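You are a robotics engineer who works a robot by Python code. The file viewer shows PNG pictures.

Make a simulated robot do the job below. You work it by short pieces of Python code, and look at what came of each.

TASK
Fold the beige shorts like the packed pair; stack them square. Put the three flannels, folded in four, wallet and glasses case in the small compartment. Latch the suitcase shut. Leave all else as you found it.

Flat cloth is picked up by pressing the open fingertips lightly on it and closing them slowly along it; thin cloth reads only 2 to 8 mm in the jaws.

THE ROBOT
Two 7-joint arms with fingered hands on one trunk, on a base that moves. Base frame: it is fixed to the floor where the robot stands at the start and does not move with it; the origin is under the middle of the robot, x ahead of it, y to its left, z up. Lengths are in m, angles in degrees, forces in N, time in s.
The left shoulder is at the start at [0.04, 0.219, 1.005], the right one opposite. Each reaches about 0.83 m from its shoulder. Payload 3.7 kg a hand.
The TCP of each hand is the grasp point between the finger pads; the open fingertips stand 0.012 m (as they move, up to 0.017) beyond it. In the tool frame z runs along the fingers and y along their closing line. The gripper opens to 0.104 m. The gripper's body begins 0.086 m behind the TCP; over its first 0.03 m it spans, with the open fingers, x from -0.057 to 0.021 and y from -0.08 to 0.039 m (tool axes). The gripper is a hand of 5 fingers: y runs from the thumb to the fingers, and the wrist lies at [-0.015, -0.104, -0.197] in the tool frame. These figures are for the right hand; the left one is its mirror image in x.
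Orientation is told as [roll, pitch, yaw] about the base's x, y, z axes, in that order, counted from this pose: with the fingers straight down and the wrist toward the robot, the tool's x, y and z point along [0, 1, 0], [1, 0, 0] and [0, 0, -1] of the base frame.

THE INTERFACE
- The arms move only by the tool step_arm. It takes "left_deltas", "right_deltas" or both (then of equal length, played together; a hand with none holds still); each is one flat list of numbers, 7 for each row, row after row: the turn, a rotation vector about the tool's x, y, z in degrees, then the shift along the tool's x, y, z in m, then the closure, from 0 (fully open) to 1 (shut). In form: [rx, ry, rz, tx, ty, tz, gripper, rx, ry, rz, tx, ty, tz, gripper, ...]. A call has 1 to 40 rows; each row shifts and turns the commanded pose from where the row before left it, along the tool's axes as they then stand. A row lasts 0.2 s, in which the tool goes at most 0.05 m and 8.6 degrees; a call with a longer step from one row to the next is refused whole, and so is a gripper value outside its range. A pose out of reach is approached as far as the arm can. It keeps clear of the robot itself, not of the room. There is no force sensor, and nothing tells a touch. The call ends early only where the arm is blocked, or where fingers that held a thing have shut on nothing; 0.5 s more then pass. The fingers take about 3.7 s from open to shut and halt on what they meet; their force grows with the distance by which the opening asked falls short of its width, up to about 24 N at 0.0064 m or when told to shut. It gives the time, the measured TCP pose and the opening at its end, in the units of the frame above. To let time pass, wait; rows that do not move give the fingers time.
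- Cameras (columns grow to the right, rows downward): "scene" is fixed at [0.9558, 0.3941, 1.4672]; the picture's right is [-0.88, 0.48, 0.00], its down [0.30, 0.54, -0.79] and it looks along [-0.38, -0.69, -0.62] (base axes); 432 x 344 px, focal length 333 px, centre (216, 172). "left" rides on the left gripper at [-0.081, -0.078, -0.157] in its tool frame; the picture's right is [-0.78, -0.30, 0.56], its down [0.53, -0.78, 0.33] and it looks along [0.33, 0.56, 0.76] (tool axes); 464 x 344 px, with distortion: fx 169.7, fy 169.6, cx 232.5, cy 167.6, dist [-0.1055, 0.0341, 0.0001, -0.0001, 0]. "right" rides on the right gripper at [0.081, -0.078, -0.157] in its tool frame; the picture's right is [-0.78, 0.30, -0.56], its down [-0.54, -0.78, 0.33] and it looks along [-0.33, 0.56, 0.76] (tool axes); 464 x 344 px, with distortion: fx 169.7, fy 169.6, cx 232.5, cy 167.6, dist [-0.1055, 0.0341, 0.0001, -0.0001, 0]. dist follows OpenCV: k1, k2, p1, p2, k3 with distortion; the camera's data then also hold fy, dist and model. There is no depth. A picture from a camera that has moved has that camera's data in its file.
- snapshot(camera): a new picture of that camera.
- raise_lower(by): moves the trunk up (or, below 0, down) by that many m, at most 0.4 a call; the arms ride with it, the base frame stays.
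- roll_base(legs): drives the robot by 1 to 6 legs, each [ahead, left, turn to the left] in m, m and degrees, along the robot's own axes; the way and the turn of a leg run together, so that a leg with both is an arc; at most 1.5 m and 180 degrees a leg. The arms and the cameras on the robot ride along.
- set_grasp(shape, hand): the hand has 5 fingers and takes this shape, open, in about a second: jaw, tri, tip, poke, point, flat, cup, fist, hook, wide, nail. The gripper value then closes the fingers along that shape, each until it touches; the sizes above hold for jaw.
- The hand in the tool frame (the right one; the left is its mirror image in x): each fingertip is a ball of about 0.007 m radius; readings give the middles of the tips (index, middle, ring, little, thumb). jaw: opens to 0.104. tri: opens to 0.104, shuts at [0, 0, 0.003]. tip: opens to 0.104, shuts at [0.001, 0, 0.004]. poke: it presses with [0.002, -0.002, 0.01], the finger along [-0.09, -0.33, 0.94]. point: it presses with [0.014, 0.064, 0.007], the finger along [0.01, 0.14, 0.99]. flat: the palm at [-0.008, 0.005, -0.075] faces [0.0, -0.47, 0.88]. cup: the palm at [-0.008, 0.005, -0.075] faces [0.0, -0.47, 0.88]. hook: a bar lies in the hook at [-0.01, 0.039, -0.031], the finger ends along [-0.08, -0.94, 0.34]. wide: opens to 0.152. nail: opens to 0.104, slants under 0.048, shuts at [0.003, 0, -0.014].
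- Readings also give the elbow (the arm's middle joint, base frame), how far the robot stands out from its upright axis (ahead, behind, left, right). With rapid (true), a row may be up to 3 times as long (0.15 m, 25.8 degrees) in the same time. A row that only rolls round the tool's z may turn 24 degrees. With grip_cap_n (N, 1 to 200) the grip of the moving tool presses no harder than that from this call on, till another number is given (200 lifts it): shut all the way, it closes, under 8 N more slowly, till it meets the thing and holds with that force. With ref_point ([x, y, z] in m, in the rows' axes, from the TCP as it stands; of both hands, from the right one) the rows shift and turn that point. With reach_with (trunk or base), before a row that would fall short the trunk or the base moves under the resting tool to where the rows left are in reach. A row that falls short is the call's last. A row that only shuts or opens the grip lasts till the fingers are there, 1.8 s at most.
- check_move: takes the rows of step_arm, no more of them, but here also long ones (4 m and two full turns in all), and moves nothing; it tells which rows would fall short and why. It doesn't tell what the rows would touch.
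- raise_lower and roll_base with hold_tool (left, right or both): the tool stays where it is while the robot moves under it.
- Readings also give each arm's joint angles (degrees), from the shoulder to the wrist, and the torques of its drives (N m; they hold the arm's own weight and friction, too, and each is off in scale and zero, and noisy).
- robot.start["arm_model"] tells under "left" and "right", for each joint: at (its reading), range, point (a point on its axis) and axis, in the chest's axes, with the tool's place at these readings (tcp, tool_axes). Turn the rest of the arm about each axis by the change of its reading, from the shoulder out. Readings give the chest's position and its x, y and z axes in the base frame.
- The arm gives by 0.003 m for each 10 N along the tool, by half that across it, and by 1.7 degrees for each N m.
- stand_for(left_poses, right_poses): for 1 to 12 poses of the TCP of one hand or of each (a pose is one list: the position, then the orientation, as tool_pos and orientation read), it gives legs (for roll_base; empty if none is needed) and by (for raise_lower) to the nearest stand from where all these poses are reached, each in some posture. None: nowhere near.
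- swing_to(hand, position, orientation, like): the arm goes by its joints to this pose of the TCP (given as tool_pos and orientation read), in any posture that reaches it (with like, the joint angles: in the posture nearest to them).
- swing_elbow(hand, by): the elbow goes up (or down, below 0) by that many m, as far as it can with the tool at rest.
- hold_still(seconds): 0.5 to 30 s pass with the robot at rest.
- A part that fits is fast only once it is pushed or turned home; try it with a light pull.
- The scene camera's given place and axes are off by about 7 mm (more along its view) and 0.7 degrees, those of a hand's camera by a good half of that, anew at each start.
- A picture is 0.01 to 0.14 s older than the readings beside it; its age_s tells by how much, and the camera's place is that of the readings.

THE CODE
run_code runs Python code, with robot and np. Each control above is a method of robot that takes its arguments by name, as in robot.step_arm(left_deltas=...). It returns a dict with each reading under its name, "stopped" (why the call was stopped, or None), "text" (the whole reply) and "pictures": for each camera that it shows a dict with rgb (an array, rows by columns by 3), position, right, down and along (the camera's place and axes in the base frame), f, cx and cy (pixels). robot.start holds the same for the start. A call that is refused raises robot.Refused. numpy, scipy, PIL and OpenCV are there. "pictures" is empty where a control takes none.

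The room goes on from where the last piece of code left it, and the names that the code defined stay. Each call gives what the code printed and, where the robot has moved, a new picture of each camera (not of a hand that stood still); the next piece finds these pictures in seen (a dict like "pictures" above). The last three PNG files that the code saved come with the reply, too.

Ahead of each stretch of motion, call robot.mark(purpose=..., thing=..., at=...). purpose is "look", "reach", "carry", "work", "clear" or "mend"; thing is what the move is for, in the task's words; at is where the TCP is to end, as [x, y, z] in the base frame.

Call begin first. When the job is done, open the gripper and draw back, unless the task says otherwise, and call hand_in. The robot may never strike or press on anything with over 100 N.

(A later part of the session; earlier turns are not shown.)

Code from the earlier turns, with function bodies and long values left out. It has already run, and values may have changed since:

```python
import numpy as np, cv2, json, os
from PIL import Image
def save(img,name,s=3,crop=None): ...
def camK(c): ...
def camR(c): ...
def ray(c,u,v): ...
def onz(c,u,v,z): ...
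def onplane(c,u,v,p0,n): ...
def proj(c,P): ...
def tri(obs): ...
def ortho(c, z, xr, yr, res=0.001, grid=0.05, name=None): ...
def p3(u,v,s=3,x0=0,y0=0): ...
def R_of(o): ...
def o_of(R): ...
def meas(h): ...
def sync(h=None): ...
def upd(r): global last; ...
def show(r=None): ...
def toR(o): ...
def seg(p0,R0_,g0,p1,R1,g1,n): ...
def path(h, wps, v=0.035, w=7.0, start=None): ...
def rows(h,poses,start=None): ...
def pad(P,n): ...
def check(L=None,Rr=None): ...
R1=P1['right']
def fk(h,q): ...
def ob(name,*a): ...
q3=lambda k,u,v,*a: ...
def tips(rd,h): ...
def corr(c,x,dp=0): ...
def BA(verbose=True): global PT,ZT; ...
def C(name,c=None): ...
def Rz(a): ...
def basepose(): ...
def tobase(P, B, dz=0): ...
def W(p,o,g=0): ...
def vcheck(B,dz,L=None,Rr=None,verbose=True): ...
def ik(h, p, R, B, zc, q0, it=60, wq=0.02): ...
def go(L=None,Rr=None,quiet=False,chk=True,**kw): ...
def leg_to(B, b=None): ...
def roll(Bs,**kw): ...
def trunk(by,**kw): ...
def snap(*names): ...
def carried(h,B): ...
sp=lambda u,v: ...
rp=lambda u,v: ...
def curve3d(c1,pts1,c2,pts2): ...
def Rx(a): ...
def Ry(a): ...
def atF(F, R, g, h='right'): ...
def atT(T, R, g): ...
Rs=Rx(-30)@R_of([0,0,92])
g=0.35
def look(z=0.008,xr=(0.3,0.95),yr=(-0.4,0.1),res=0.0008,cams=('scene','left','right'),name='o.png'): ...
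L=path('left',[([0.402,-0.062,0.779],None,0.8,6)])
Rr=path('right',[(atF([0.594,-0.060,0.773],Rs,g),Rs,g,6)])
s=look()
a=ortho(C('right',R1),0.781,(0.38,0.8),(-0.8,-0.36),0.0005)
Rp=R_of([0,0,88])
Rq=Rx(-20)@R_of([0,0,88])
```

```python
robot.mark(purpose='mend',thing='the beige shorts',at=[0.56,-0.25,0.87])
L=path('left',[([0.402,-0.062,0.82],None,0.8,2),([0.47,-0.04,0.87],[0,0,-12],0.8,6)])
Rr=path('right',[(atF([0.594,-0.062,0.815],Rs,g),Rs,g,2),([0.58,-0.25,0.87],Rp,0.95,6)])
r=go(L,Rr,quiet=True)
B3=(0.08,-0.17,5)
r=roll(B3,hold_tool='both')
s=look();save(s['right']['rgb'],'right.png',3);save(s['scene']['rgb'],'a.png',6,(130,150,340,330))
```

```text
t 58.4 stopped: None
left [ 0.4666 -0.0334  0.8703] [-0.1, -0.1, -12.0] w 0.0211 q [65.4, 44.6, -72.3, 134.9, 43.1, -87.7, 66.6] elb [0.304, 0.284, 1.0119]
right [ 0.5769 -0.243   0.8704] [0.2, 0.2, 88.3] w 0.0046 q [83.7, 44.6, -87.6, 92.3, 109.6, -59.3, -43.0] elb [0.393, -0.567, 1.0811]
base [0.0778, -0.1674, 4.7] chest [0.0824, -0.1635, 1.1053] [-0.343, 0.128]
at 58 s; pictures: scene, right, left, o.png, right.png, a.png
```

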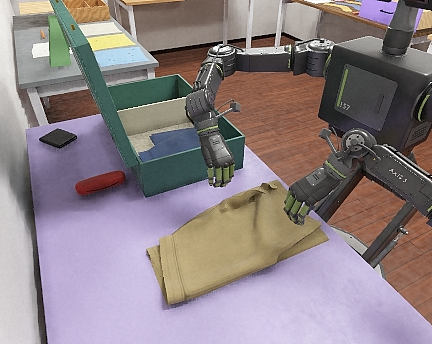

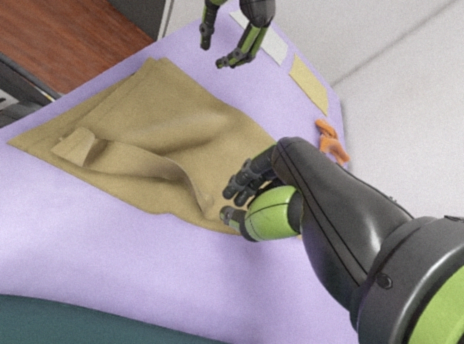

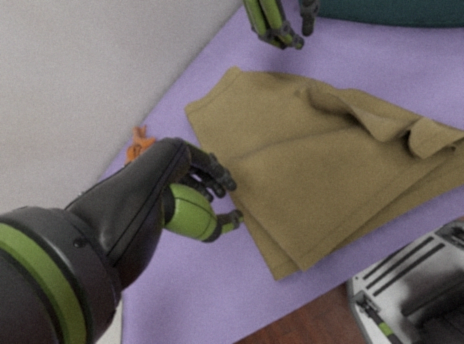

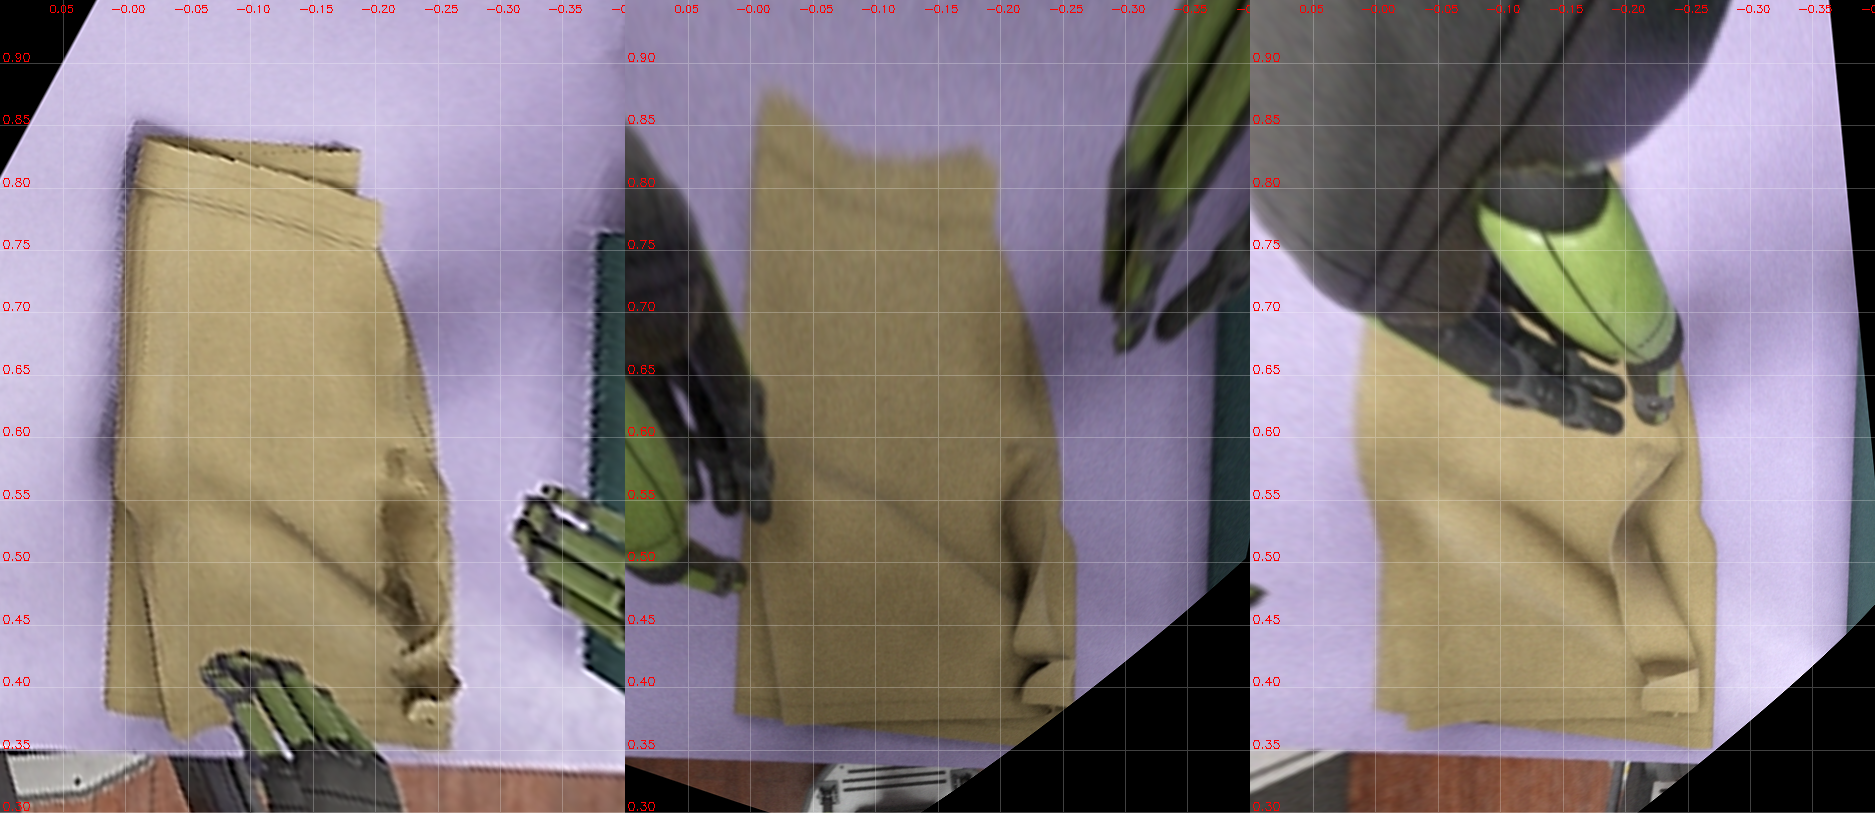

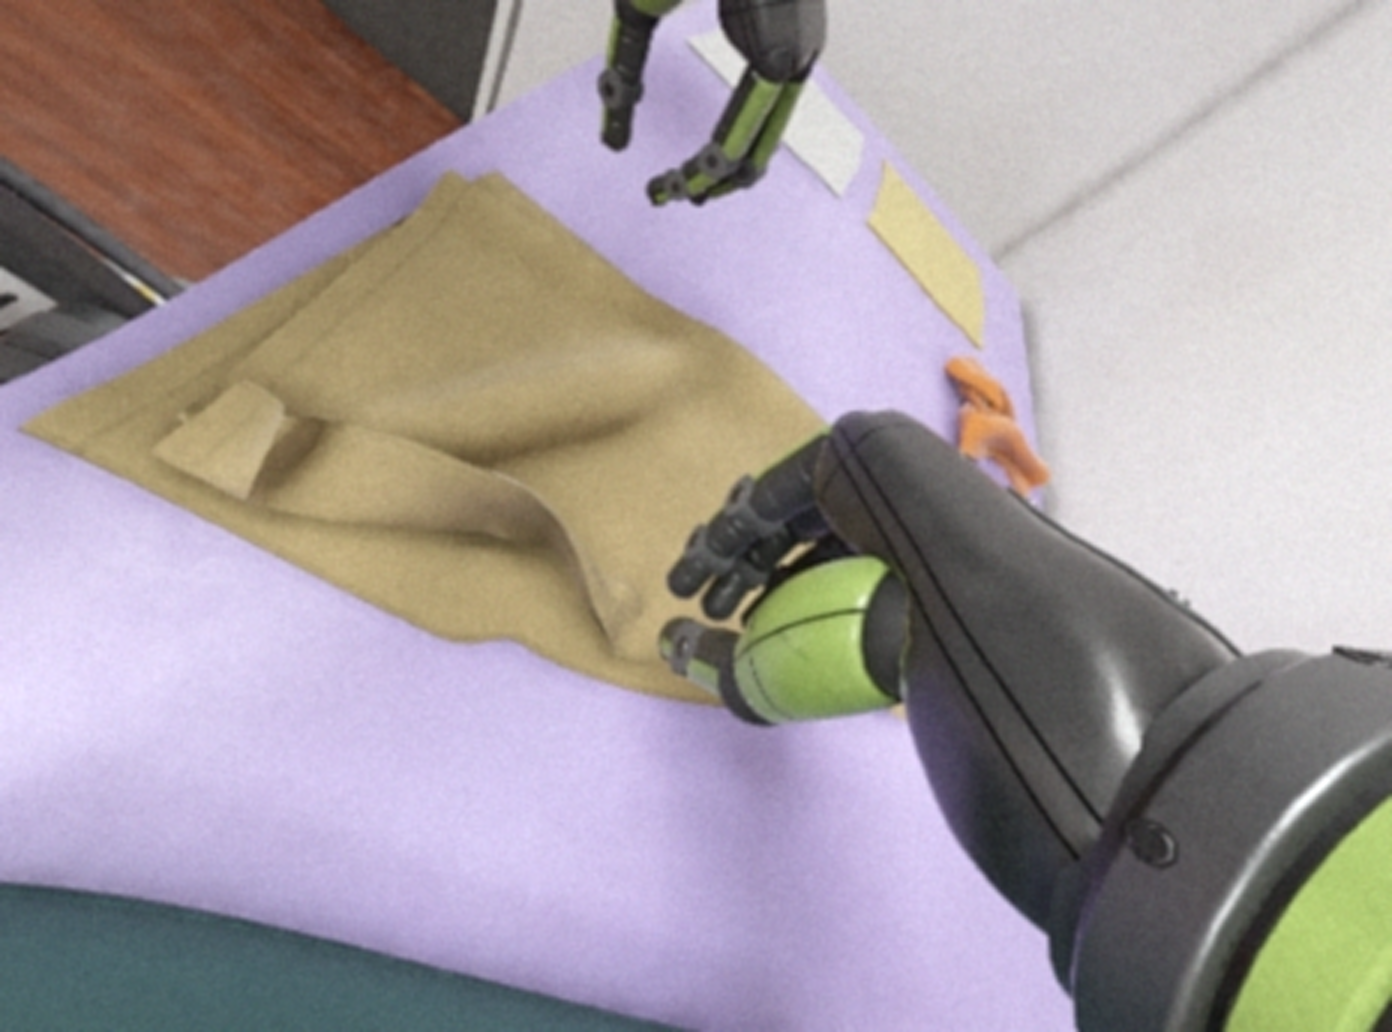

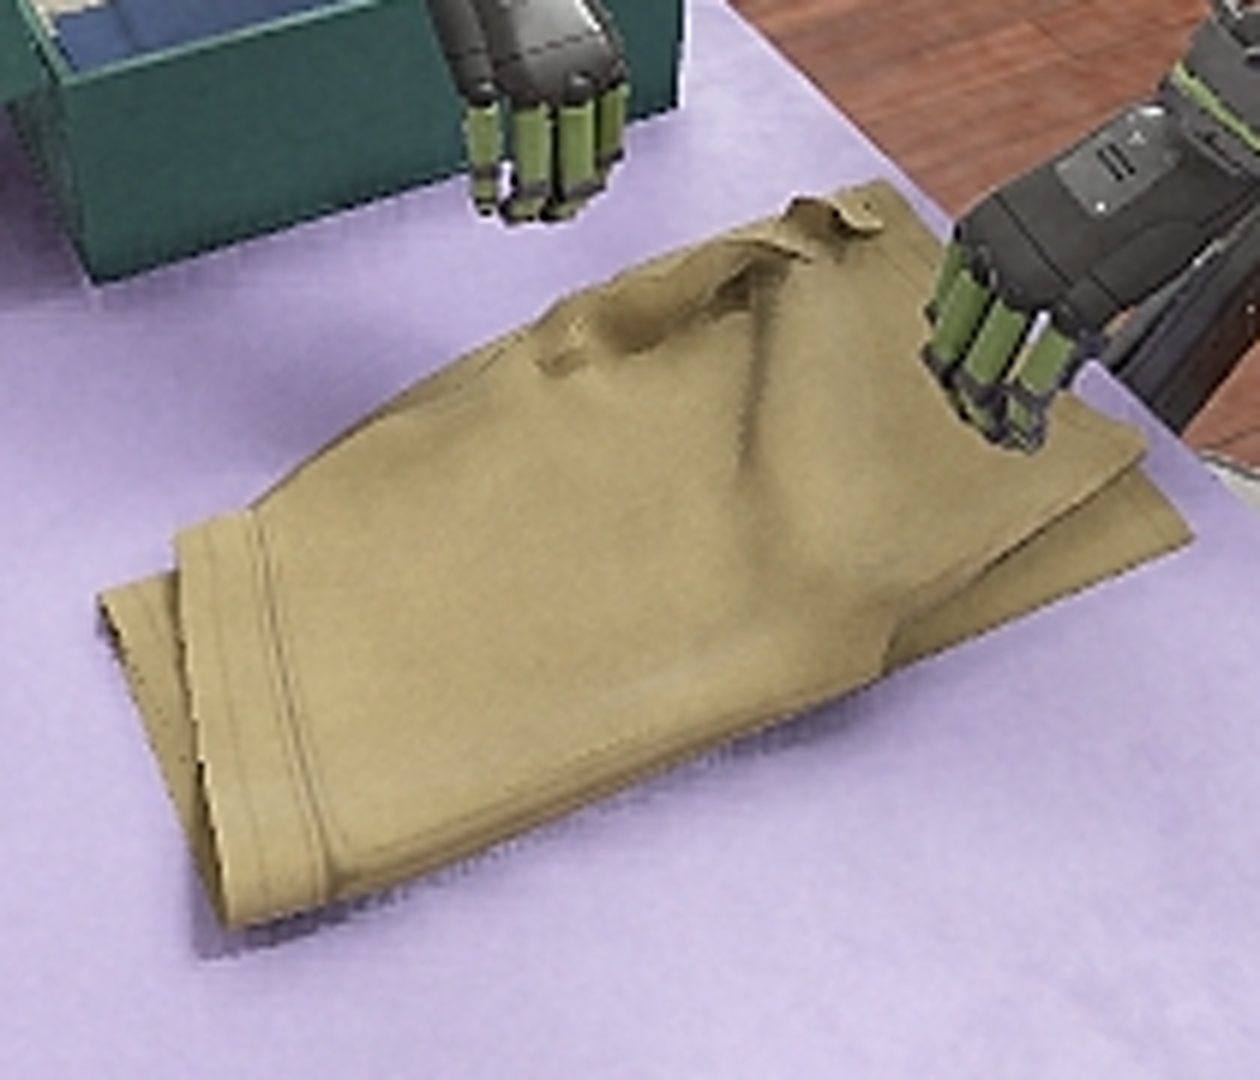

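```python
Rp2=Rx(-10)@Rp
robot.mark(purpose='mend',thing='the beige shorts',at=[0.443,-0.035,0.779])
L=path('left',[([0.44,-0.07,0.81],None,0.8,4),([0.44,-0.07,0.779],None,0.8,4)])
Rr=path('right',[(atF([0.495,-0.259,0.81],Rp2,0.9),Rp2,0.9,4),(atF([0.495,-0.259,0.770],Rp2,0.9),Rp2,0.9,4)])
r=go(L,Rr)
r=go(path('left',[([0.445,-0.035,0.779],None,0.8,7)]))
s=look();save(s['right']['rgb'],'right.png',3);save(s['scene']['rgb'],'a.png',6,(130,150,340,330))
```

```text
t 60.2 stopped: None
left [ 0.4398 -0.0705  0.7798] [-0.1, 0.0, -12.0] w 0.0211 q [53.6, 38.4, -82.6, 132.1, 23.0, -85.3, 72.5] elb [0.2982, 0.256, 0.9539]
right [ 0.4928 -0.2703  0.7778] [-0.4, 10.0, 88.2] w 0.0099 q [78.6, 50.2, -97.7, 109.7, 89.2, -52.3, -27.4] elb [0.37, -0.5922, 1.0611]
base [0.0778, -0.1675, 4.8] chest [0.0817, -0.1641, 1.1062] [-0.343, 0.128]
left err [-0.0002 -0.0005  0.0008] tips [[-0.0059, 0.0173, 0.0039], [0.0108, 0.0172, 0.0042], [0.0279, 0.0183, 0.0008], [0.0431, 0.0203, -0.0119], [0.0001, -0.0176, 0.0031]] tq [9.28, 1.81, 4.41, 3.29, -0.78, 0.18, 0.06]
right err [ 0.0002 -0.0001  0.0018] tips [[0.0068, 0.0116, 0.0035], [-0.0103, 0.012, 0.0044], [-0.0282, 0.0123, 0.0015], [-0.0429, 0.0154, -0.0121], [0.0001, -0.0137, 0.0032]] tq [11.06, 0.73, 4.52, 0.93, -0.09, 0.38, -0.11]
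t 62.2 stopped: None
left [ 0.4456 -0.0363  0.7798] [-0.1, -0.1, -12.0] w 0.0205 q [54.6, 45.7, -82.2, 133.0, 25.2, -79.5, 70.3] elb [0.277, 0.2861, 0.971]
right [ 0.493  -0.2704  0.7776] [-0.5, 9.9, 88.2] w 0.0109 q [78.6, 50.2, -97.6, 109.7, 89.3, -52.4, -27.5] elb [0.37, -0.5921, 1.0599]
base [0.0778, -0.1675, 4.8] chest [0.0813, -0.1644, 1.1051] [-0.343, 0.128]
left err [ 0.0006 -0.0013  0.0008] tips [[-0.0059, 0.0173, 0.0039], [0.0108, 0.0172, 0.0042], [0.0279, 0.0183, 0.0008], [0.0431, 0.0203, -0.0119], [0.0001, -0.0176, 0.0031]] tq [8.84, 2.59, 4.12, 1.91, -0.69, -0.13, 0.02]
at 62 s; pictures: scene, right, left, o.png, right.png, a.png
```

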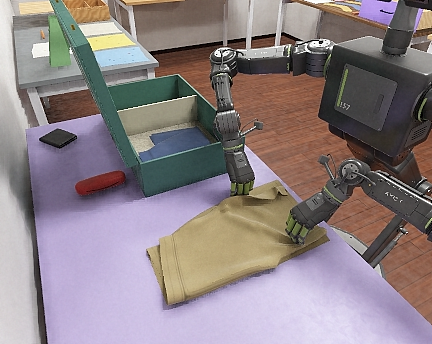

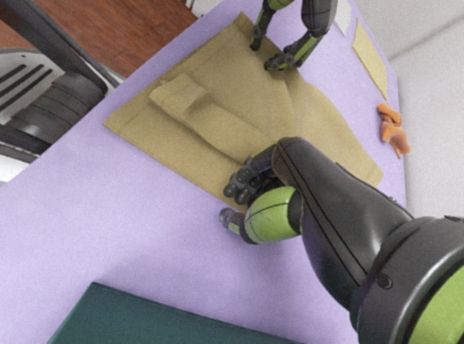

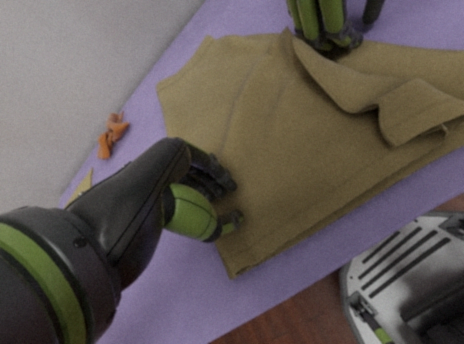

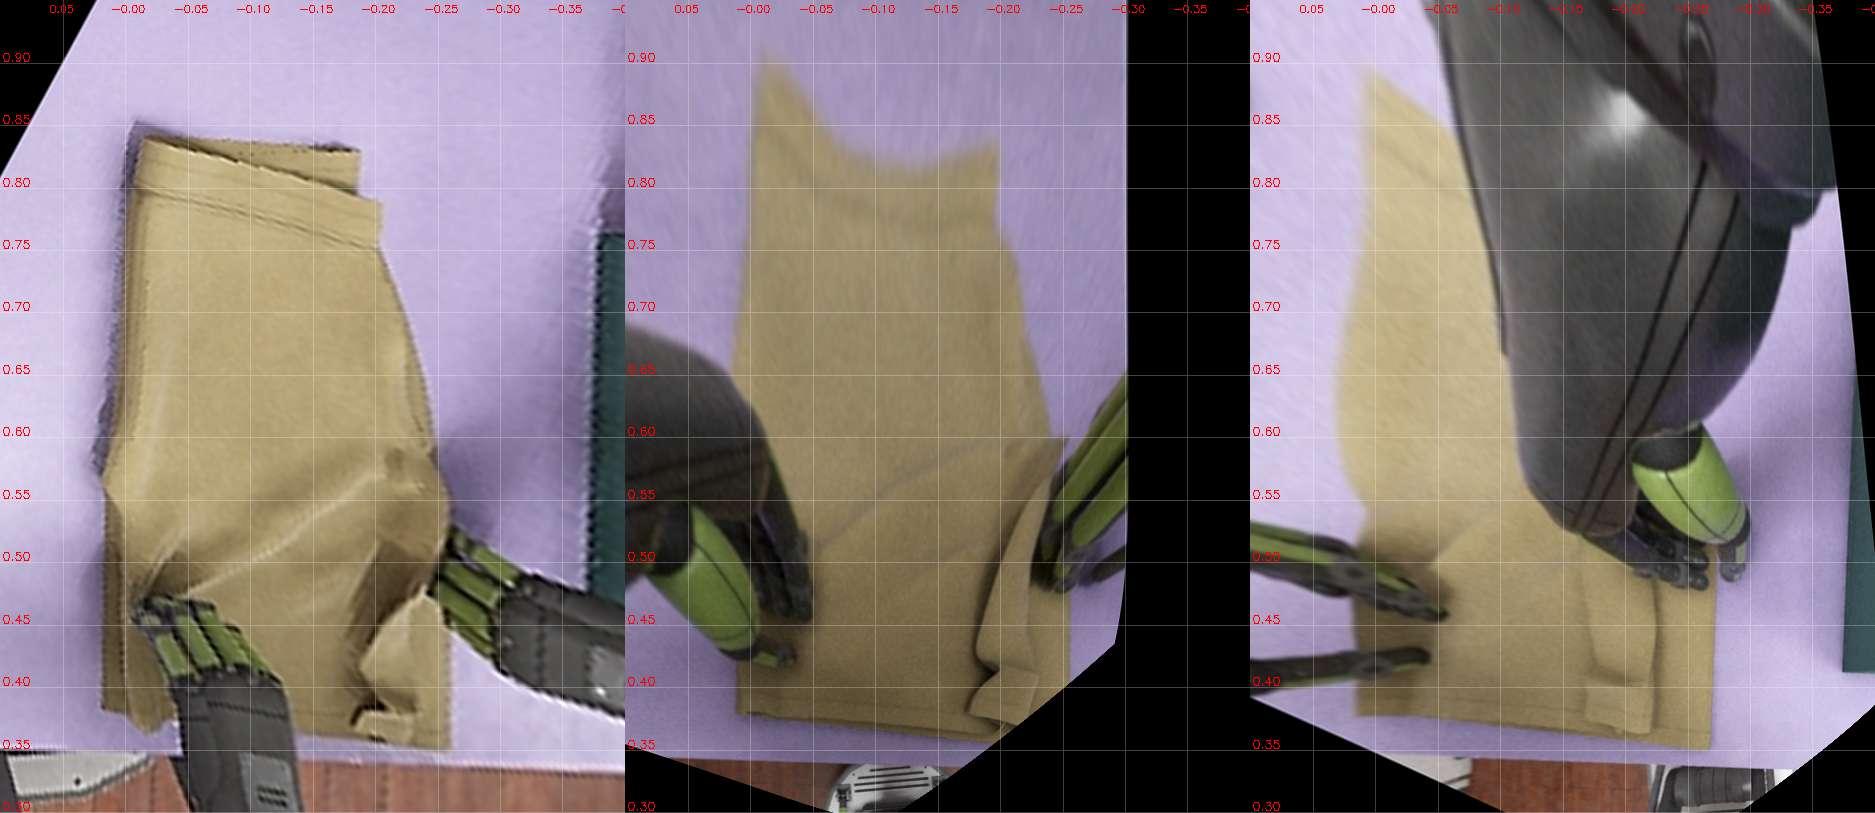

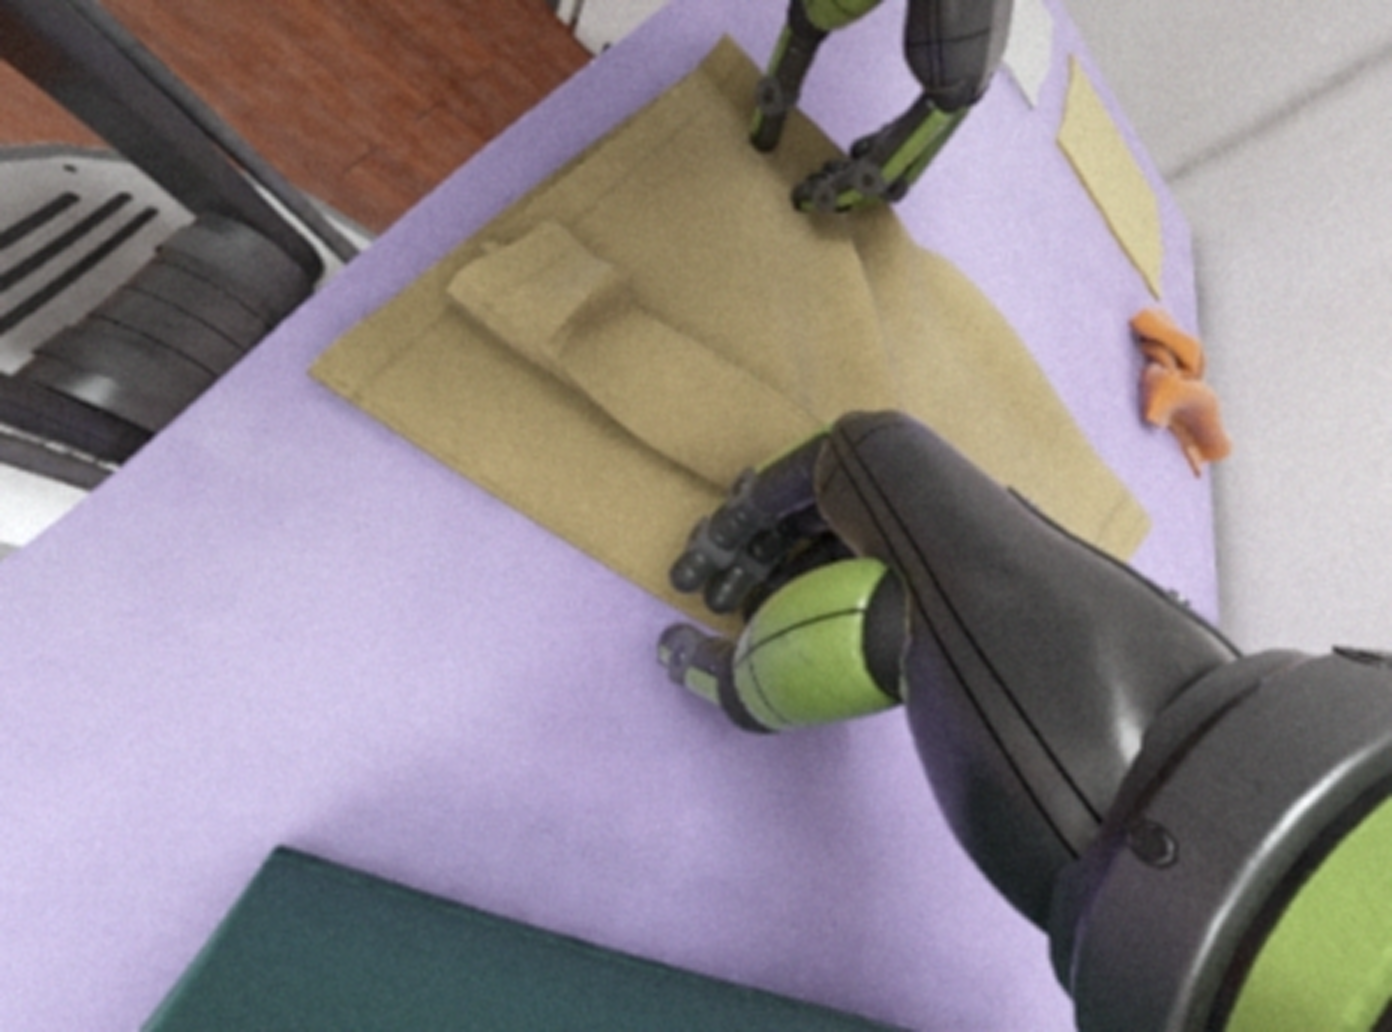

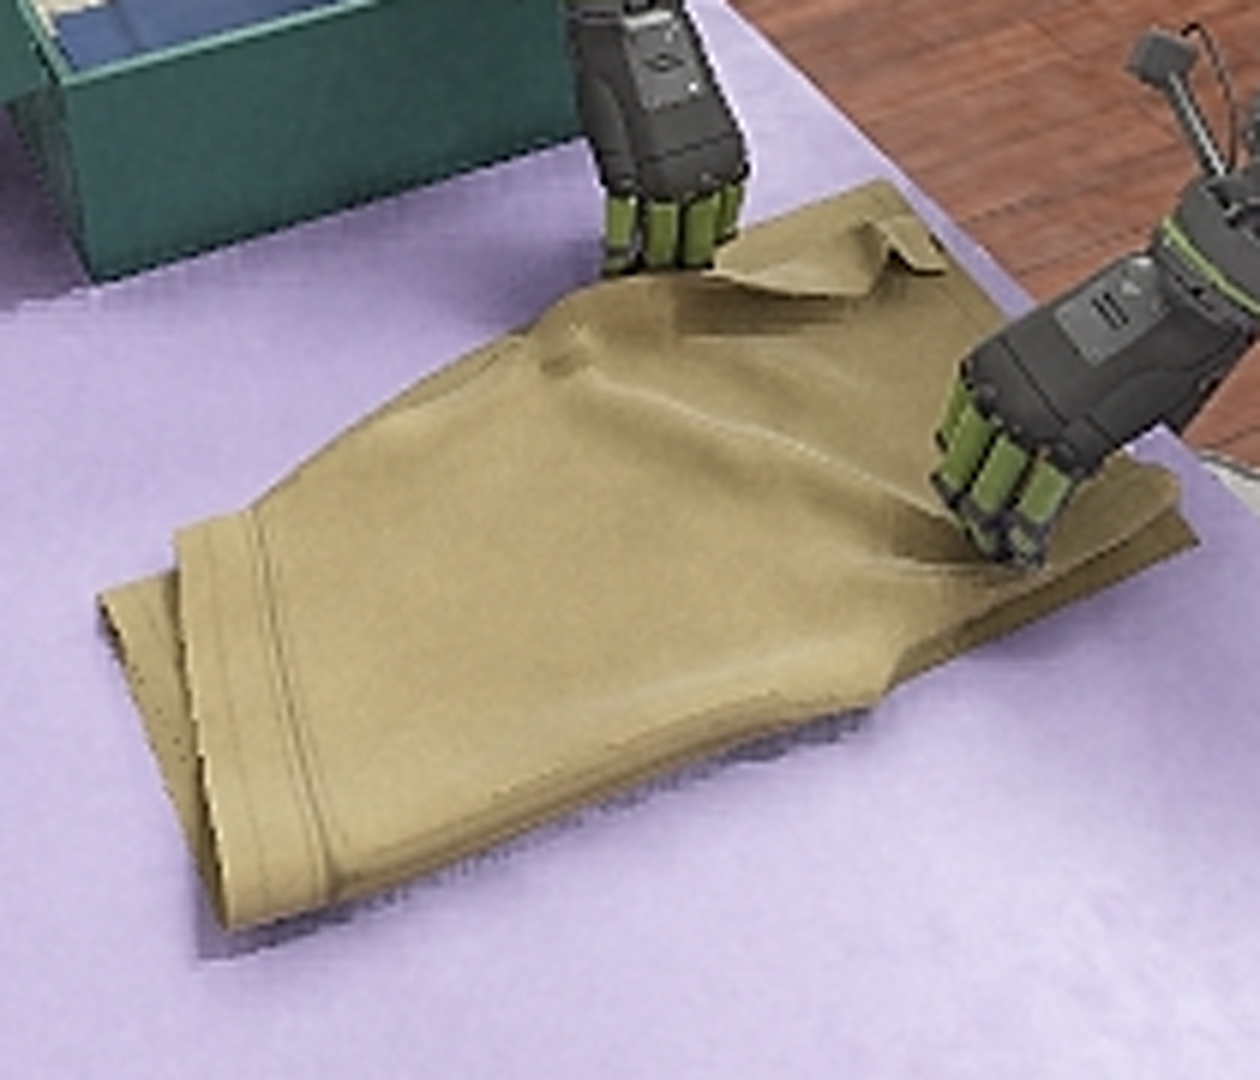

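```python
Rl=Rz(-25)@R_of([0,-18,0]);g=0.9
robot.mark(purpose='mend',thing='the beige shorts',at=[float(x) for x in atT([0.78,-0.148,0.774],Rl,g)])
L=path('left',[([0.45,-0.035,0.82],None,0.8,2),([0.60,-0.07,0.85],Rz(-20)@R_of([0,-10,0]),g,4),(atT([0.748,-0.16,0.81],Rl,g),Rl,g,5),(atT([0.748,-0.16,0.7745],Rl,g),Rl,g,4)])
L2=path('left',[(atT([0.779,-0.149,0.7745],Rl,g),Rl,g,6)],start=L[-1])
t=check(L+L2)['text']
if 'every row' in t:
    r=go(L); r=go(L2)
    s=look(cams=('scene','left'));save(s['scene']['rgb'],'a.png',6,(130,150,340,330))
```

```text
every row is in reach
left fingertips at the last pose, as now bent (base frame): [[0.803, -0.168, 0.783], [0.81, -0.153, 0.783], [0.817, -0.137, 0.786], [0.822, -0.123, 0.799], [0.775, -0.149, 0.773]]
t 65.7 stopped: None
left [ 0.7587 -0.1669  0.784 ] [0.0, -18.1, -24.9] w 0.0112 q [65.9, 6.3, -77.3, 54.7, 38.0, -32.8, 33.2] elb [0.391, 0.0972, 0.98]
right [ 0.4929 -0.2709  0.7781] [-0.6, 9.9, 88.2] w 0.0102 q [78.6, 50.3, -97.6, 109.9, 89.2, -52.3, -27.4] elb [0.3701, -0.592, 1.061]
base [0.0778, -0.1675, 4.8] chest [0.0817, -0.165, 1.1052] [-0.343, 0.128]
left err [ 0.0002 -0.002   0.0026] tips [[-0.0058, 0.0126, 0.0039], [0.0115, 0.0114, 0.004], [0.0285, 0.0126, 0.0013], [0.0436, 0.0151, -0.0125], [-0.0003, -0.012, 0.0029]] tq [14.68, -0.96, 3.57, 2.36, -0.29, 0.46, 0.09]
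t 67.3 stopped: None
left [ 0.789  -0.1579  0.7848] [-0.2, -18.0, -24.9] w 0.0109 q [69.1, 1.3, -79.3, 40.1, 52.7, -26.6, 19.9] elb [0.4, 0.0699, 0.9969]
right [ 0.4931 -0.2706  0.7783] [-0.5, 9.8, 88.2] w 0.0096 q [78.6, 50.2, -97.6, 109.7, 89.2, -52.3, -27.4] elb [0.3701, -0.592, 1.061]
base [0.0778, -0.1675, 4.8] chest [0.0819, -0.1651, 1.106] [-0.343, 0.128]
left err [-0.0005 -0.004   0.0034] tips [[-0.0054, 0.0118, 0.0043], [0.0115, 0.0114, 0.004], [0.0285, 0.0126, 0.0013], [0.0436, 0.0151, -0.0125], [0.0003, -0.0141, 0.0029]] tq [15.87, 0.52, 2.36, 1.17, -0.58, 0.48, 0.0]
at 67 s; pictures: scene, left, o.png, a.png
```

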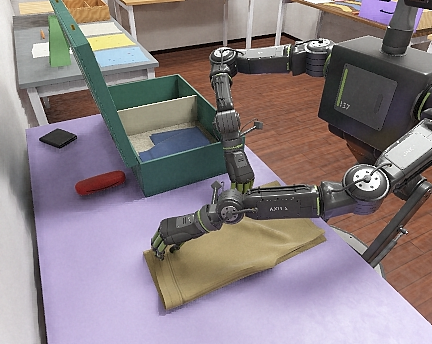

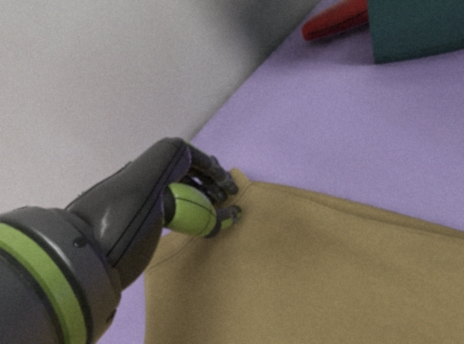

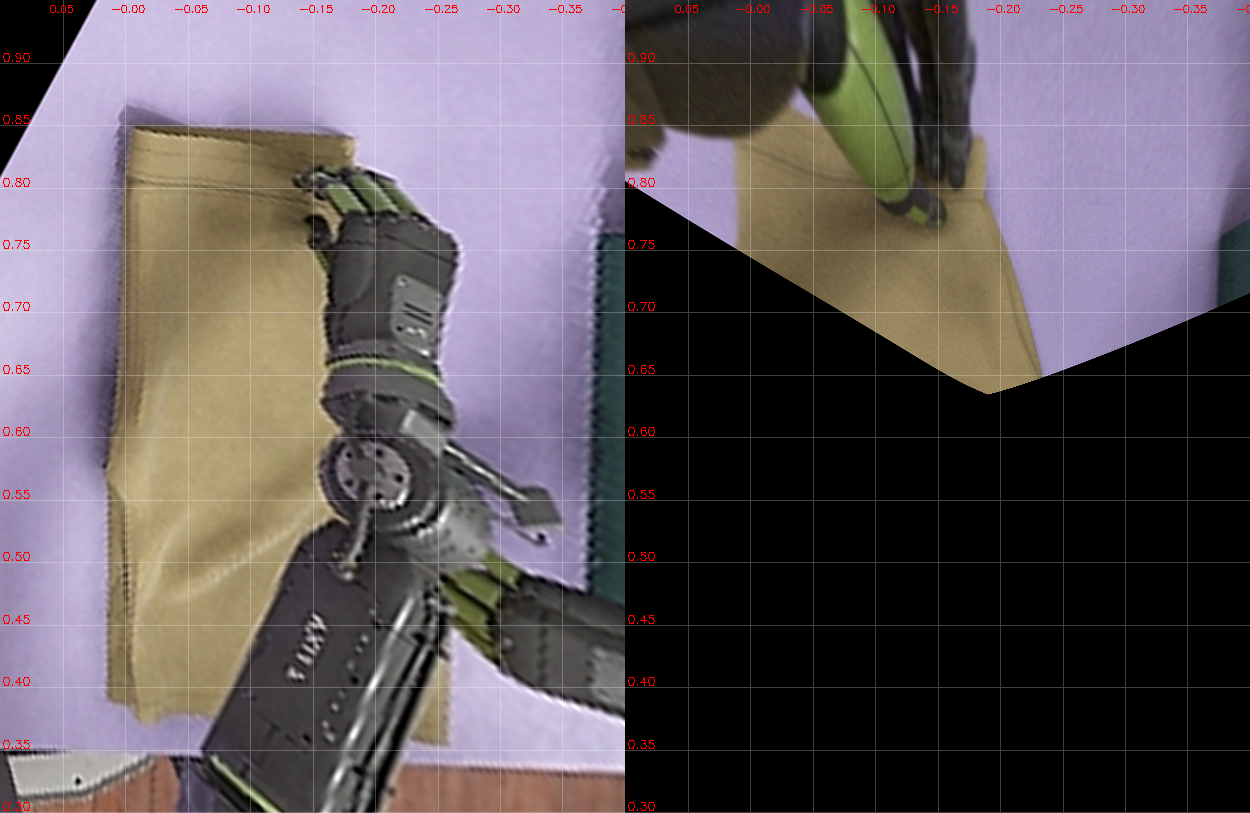

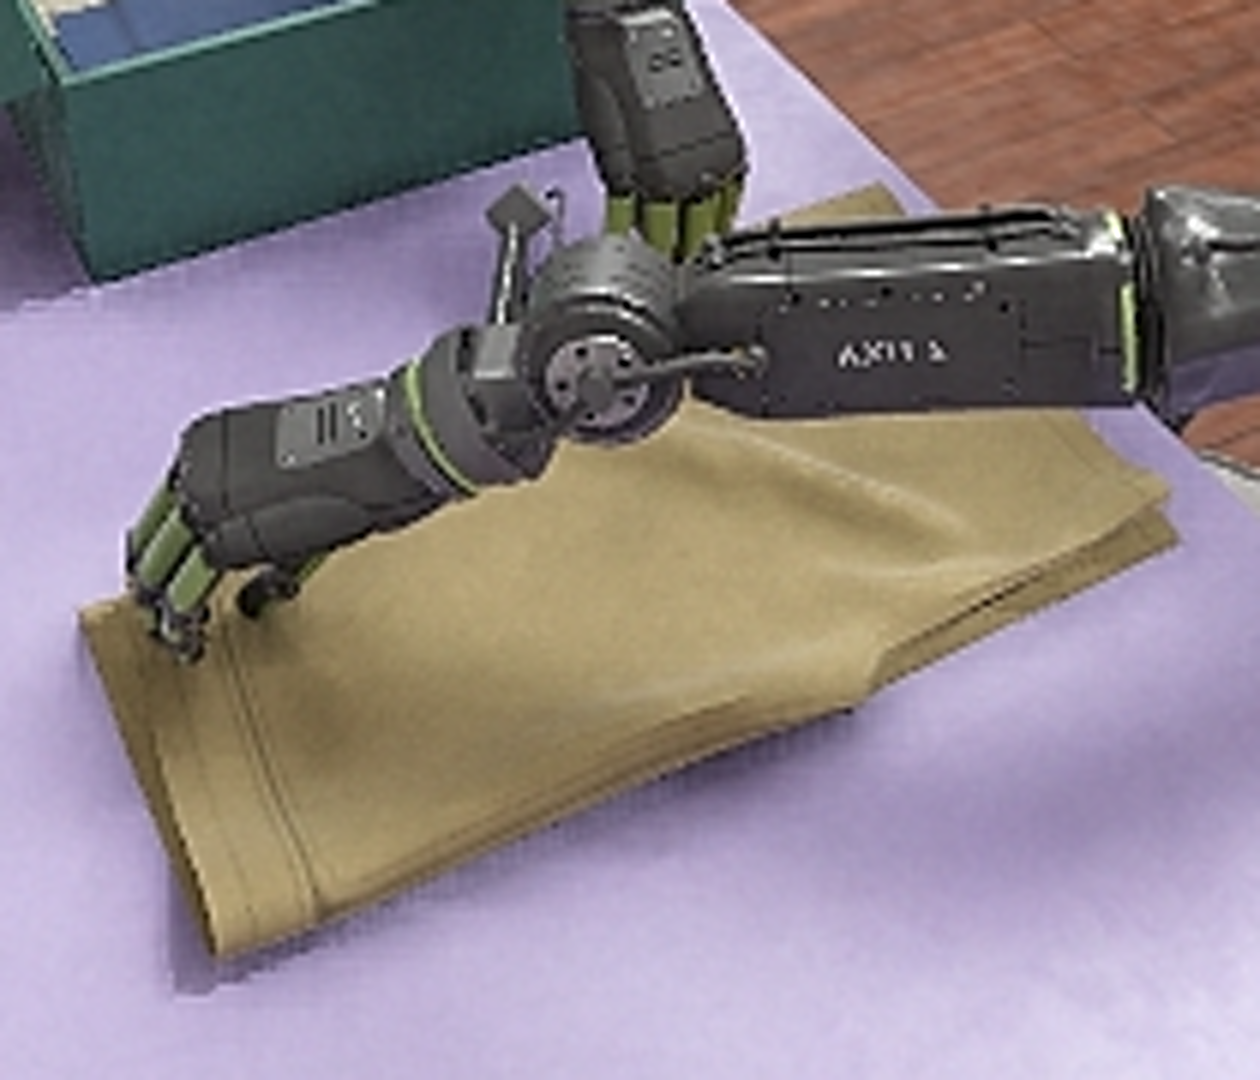

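```python
robot.mark(purpose='mend',thing='the beige shorts',at=[0.46,-0.025,0.779])
L=path('left',[(atT([0.775,-0.147,0.82],Rl,g),Rl,g,2),([0.60,-0.05,0.85],[0,-5,-25],0.8,5),([0.46,-0.025,0.81],[0,0,-30],0.8,5),([0.46,-0.025,0.779],None,0.8,3)])
Rq=Rx(-30)@R_of([0,0,88])
Rr=path('right',[(None,None,0.9,7),(atF([0.49,-0.259,0.83],Rp2,0.9),Rp2,0.9,3),(atF([0.44,-0.17,0.84],Rq,0.4),Rq,0.4,5)])
r=go(L,Rr)
s=look();save(s['right']['rgb'],'right.png',3);save(s['scene']['rgb'],'a.png',6,(130,150,340,330))
```

```text
t 71.6 stopped: None
left [ 0.46   -0.0255  0.78  ] [0.3, 0.0, -29.9] w 0.0211 q [59.7, 51.9, -84.2, 128.5, 36.7, -61.0, 49.2] elb [0.265, 0.3089, 1.0011]
right [ 0.4372 -0.2013  0.8621] [-1.1, 30.0, 87.6] w 0.0624 q [93.8, 27.9, -98.0, 115.4, 88.8, -75.9, 4.1] elb [0.437, -0.485, 1.1222]
base [0.0778, -0.1675, 4.8] chest [0.0819, -0.1634, 1.1053] [-0.343, 0.128]
left err [ 0.     -0.0005  0.001 ] tips [[-0.0065, 0.016, 0.004], [0.0108, 0.0174, 0.0045], [0.0266, 0.019, 0.0007], [0.0427, 0.0197, -0.0119], [0.0, -0.0192, 0.0026]] tq [9.1, 2.12, 4.45, 2.29, -0.22, 0.33, 0.06]
right err [ 0.0005 -0.0003 -0.0004] tips [[0.0059, 0.0382, 0.0044], [-0.0111, 0.0378, 0.0044], [-0.0282, 0.0381, 0.0008], [-0.0417, 0.0407, -0.0123], [-0.0002, -0.0399, 0.0027]] tq [14.16, 0.24, 5.45, 0.03, -0.12, 0.31, 0.01]
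at 72 s; pictures: scene, right, left, o.png, right.png, a.png
```

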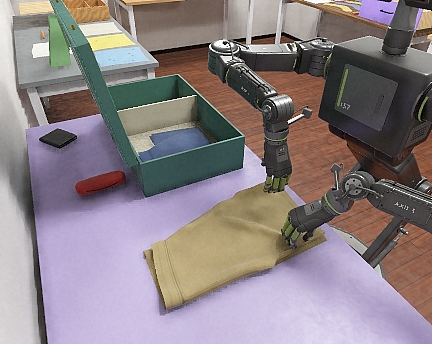

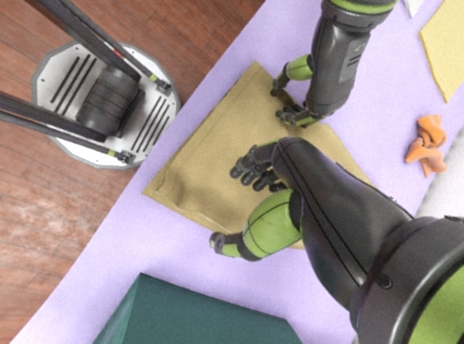

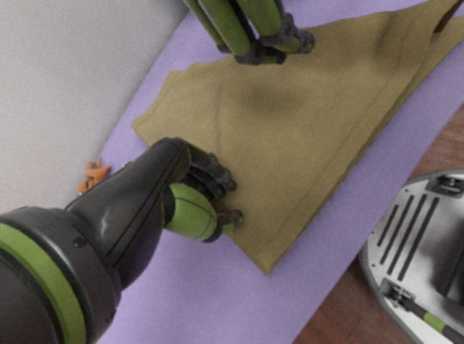

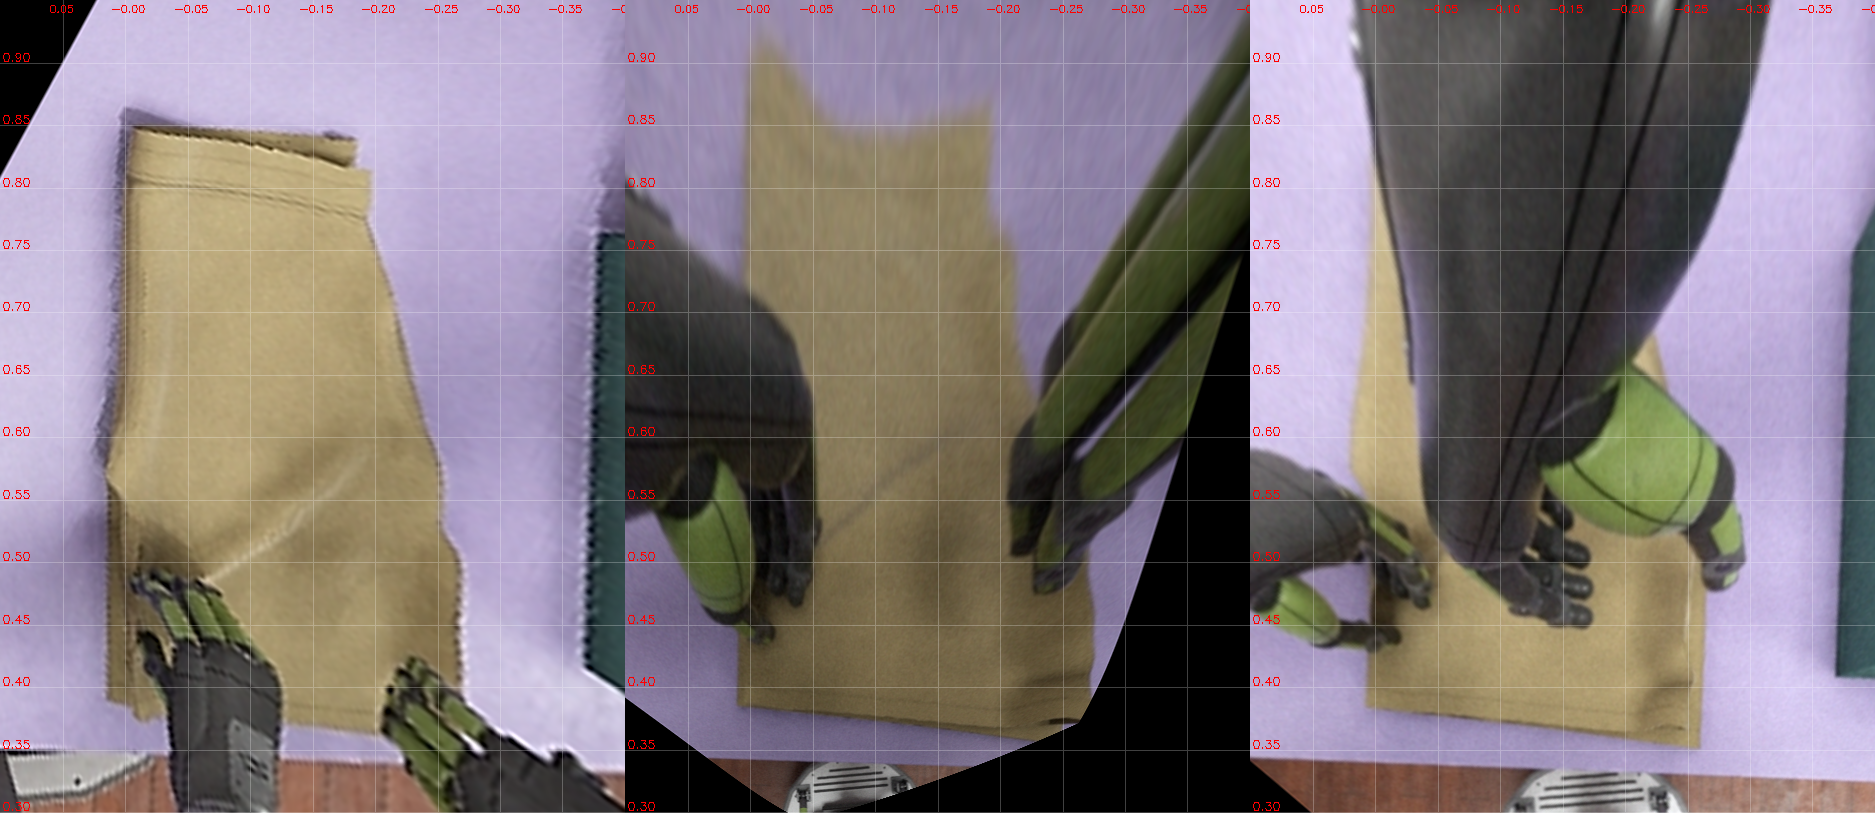

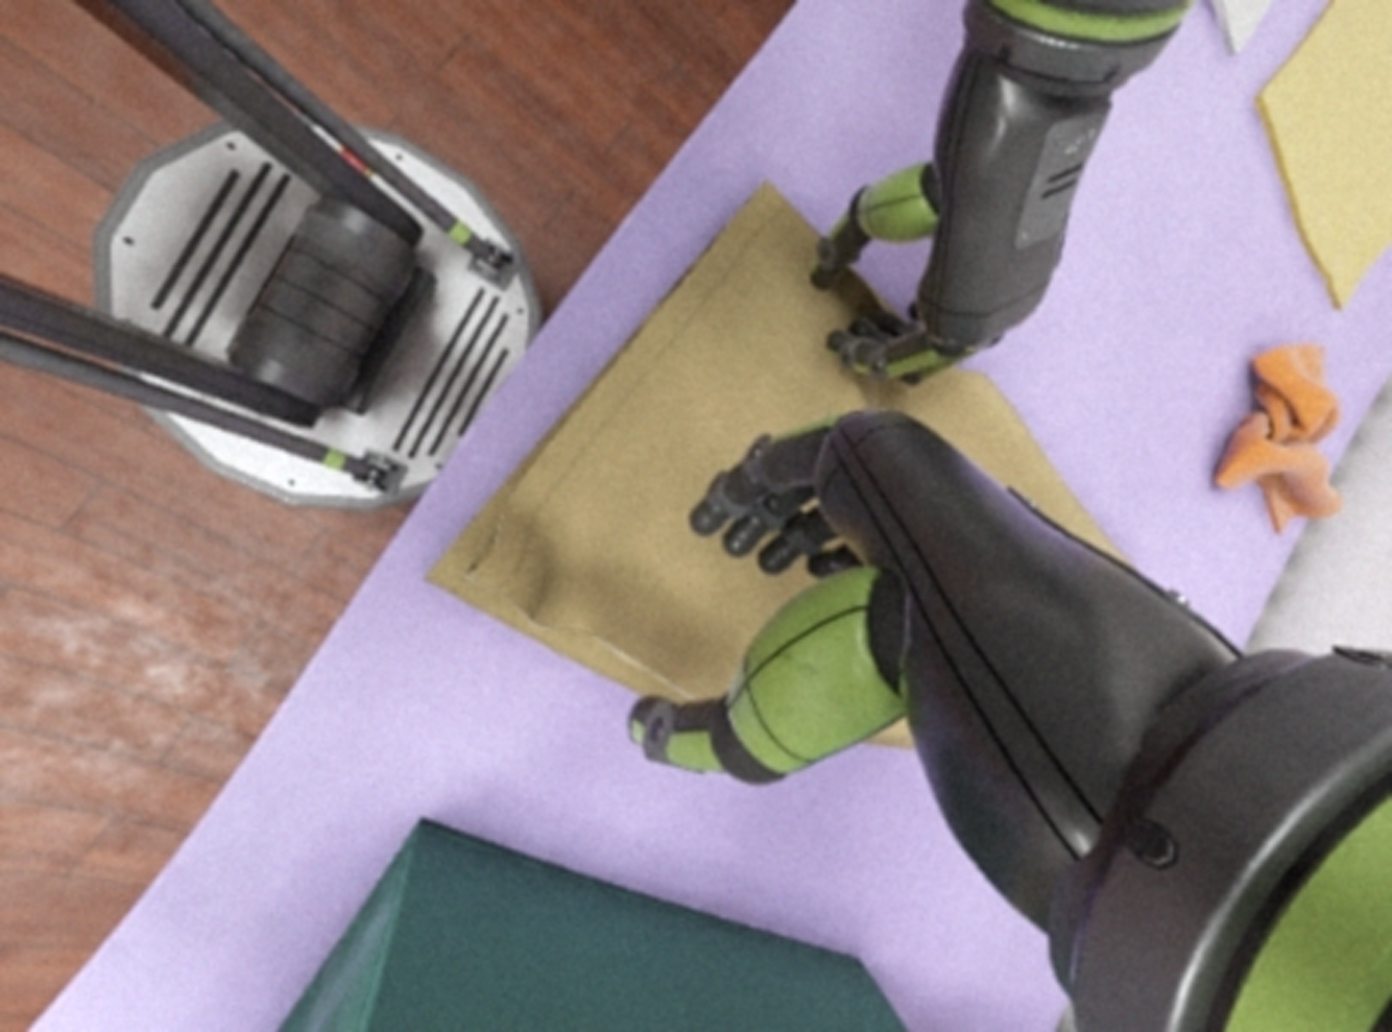

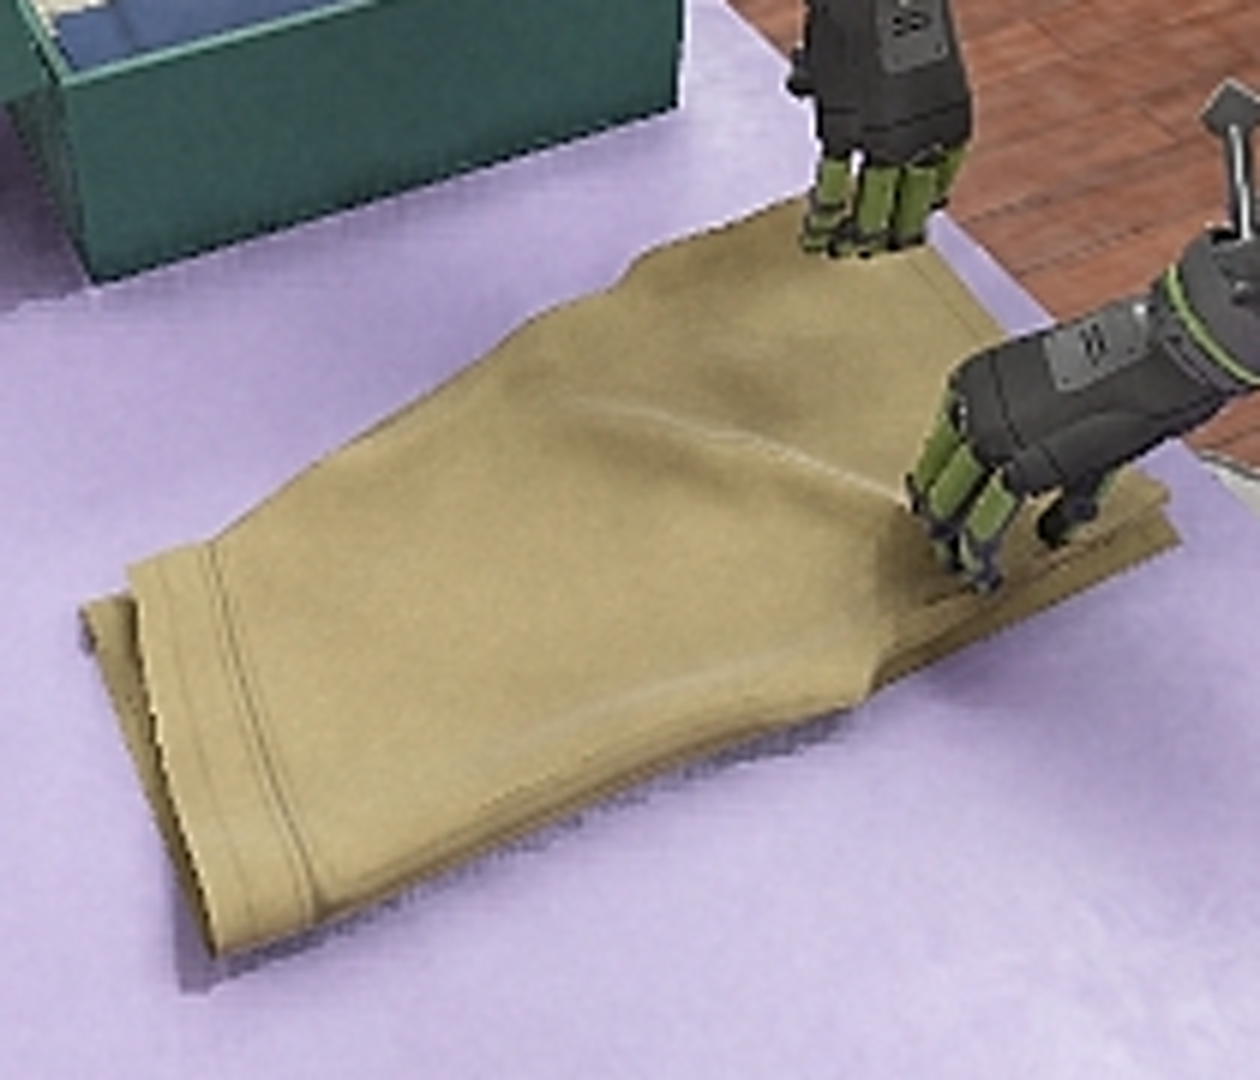

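```python
for yl,yr in [(-12,12),(-16,16),(-19,21)]:
    L=path('left',[([0.47,-0.025,0.82],None,0.8,2),([0.574,-0.04,0.83],[0,0,yl],0.4,6),([0.574,-0.04,0.777],None,0.4,4)])
    Rr=path('right',[([0.556,-0.215,0.84],[0,0,yr],0.4,11),([0.556,-0.215,0.777],None,0.4,4)])
    L=L[:8]+[L[7]]*3+L[8:]
    t=robot.check_move(left_deltas=rows('left',L),right_deltas=rows('right',Rr))['text'].split('\n')[0]; print(yl,yr,t)
```

```text
-12 12 every row is in reach
-16 16 every row is in reach
-19 21 every row is in reach
at 72 s; pictures: scene
```

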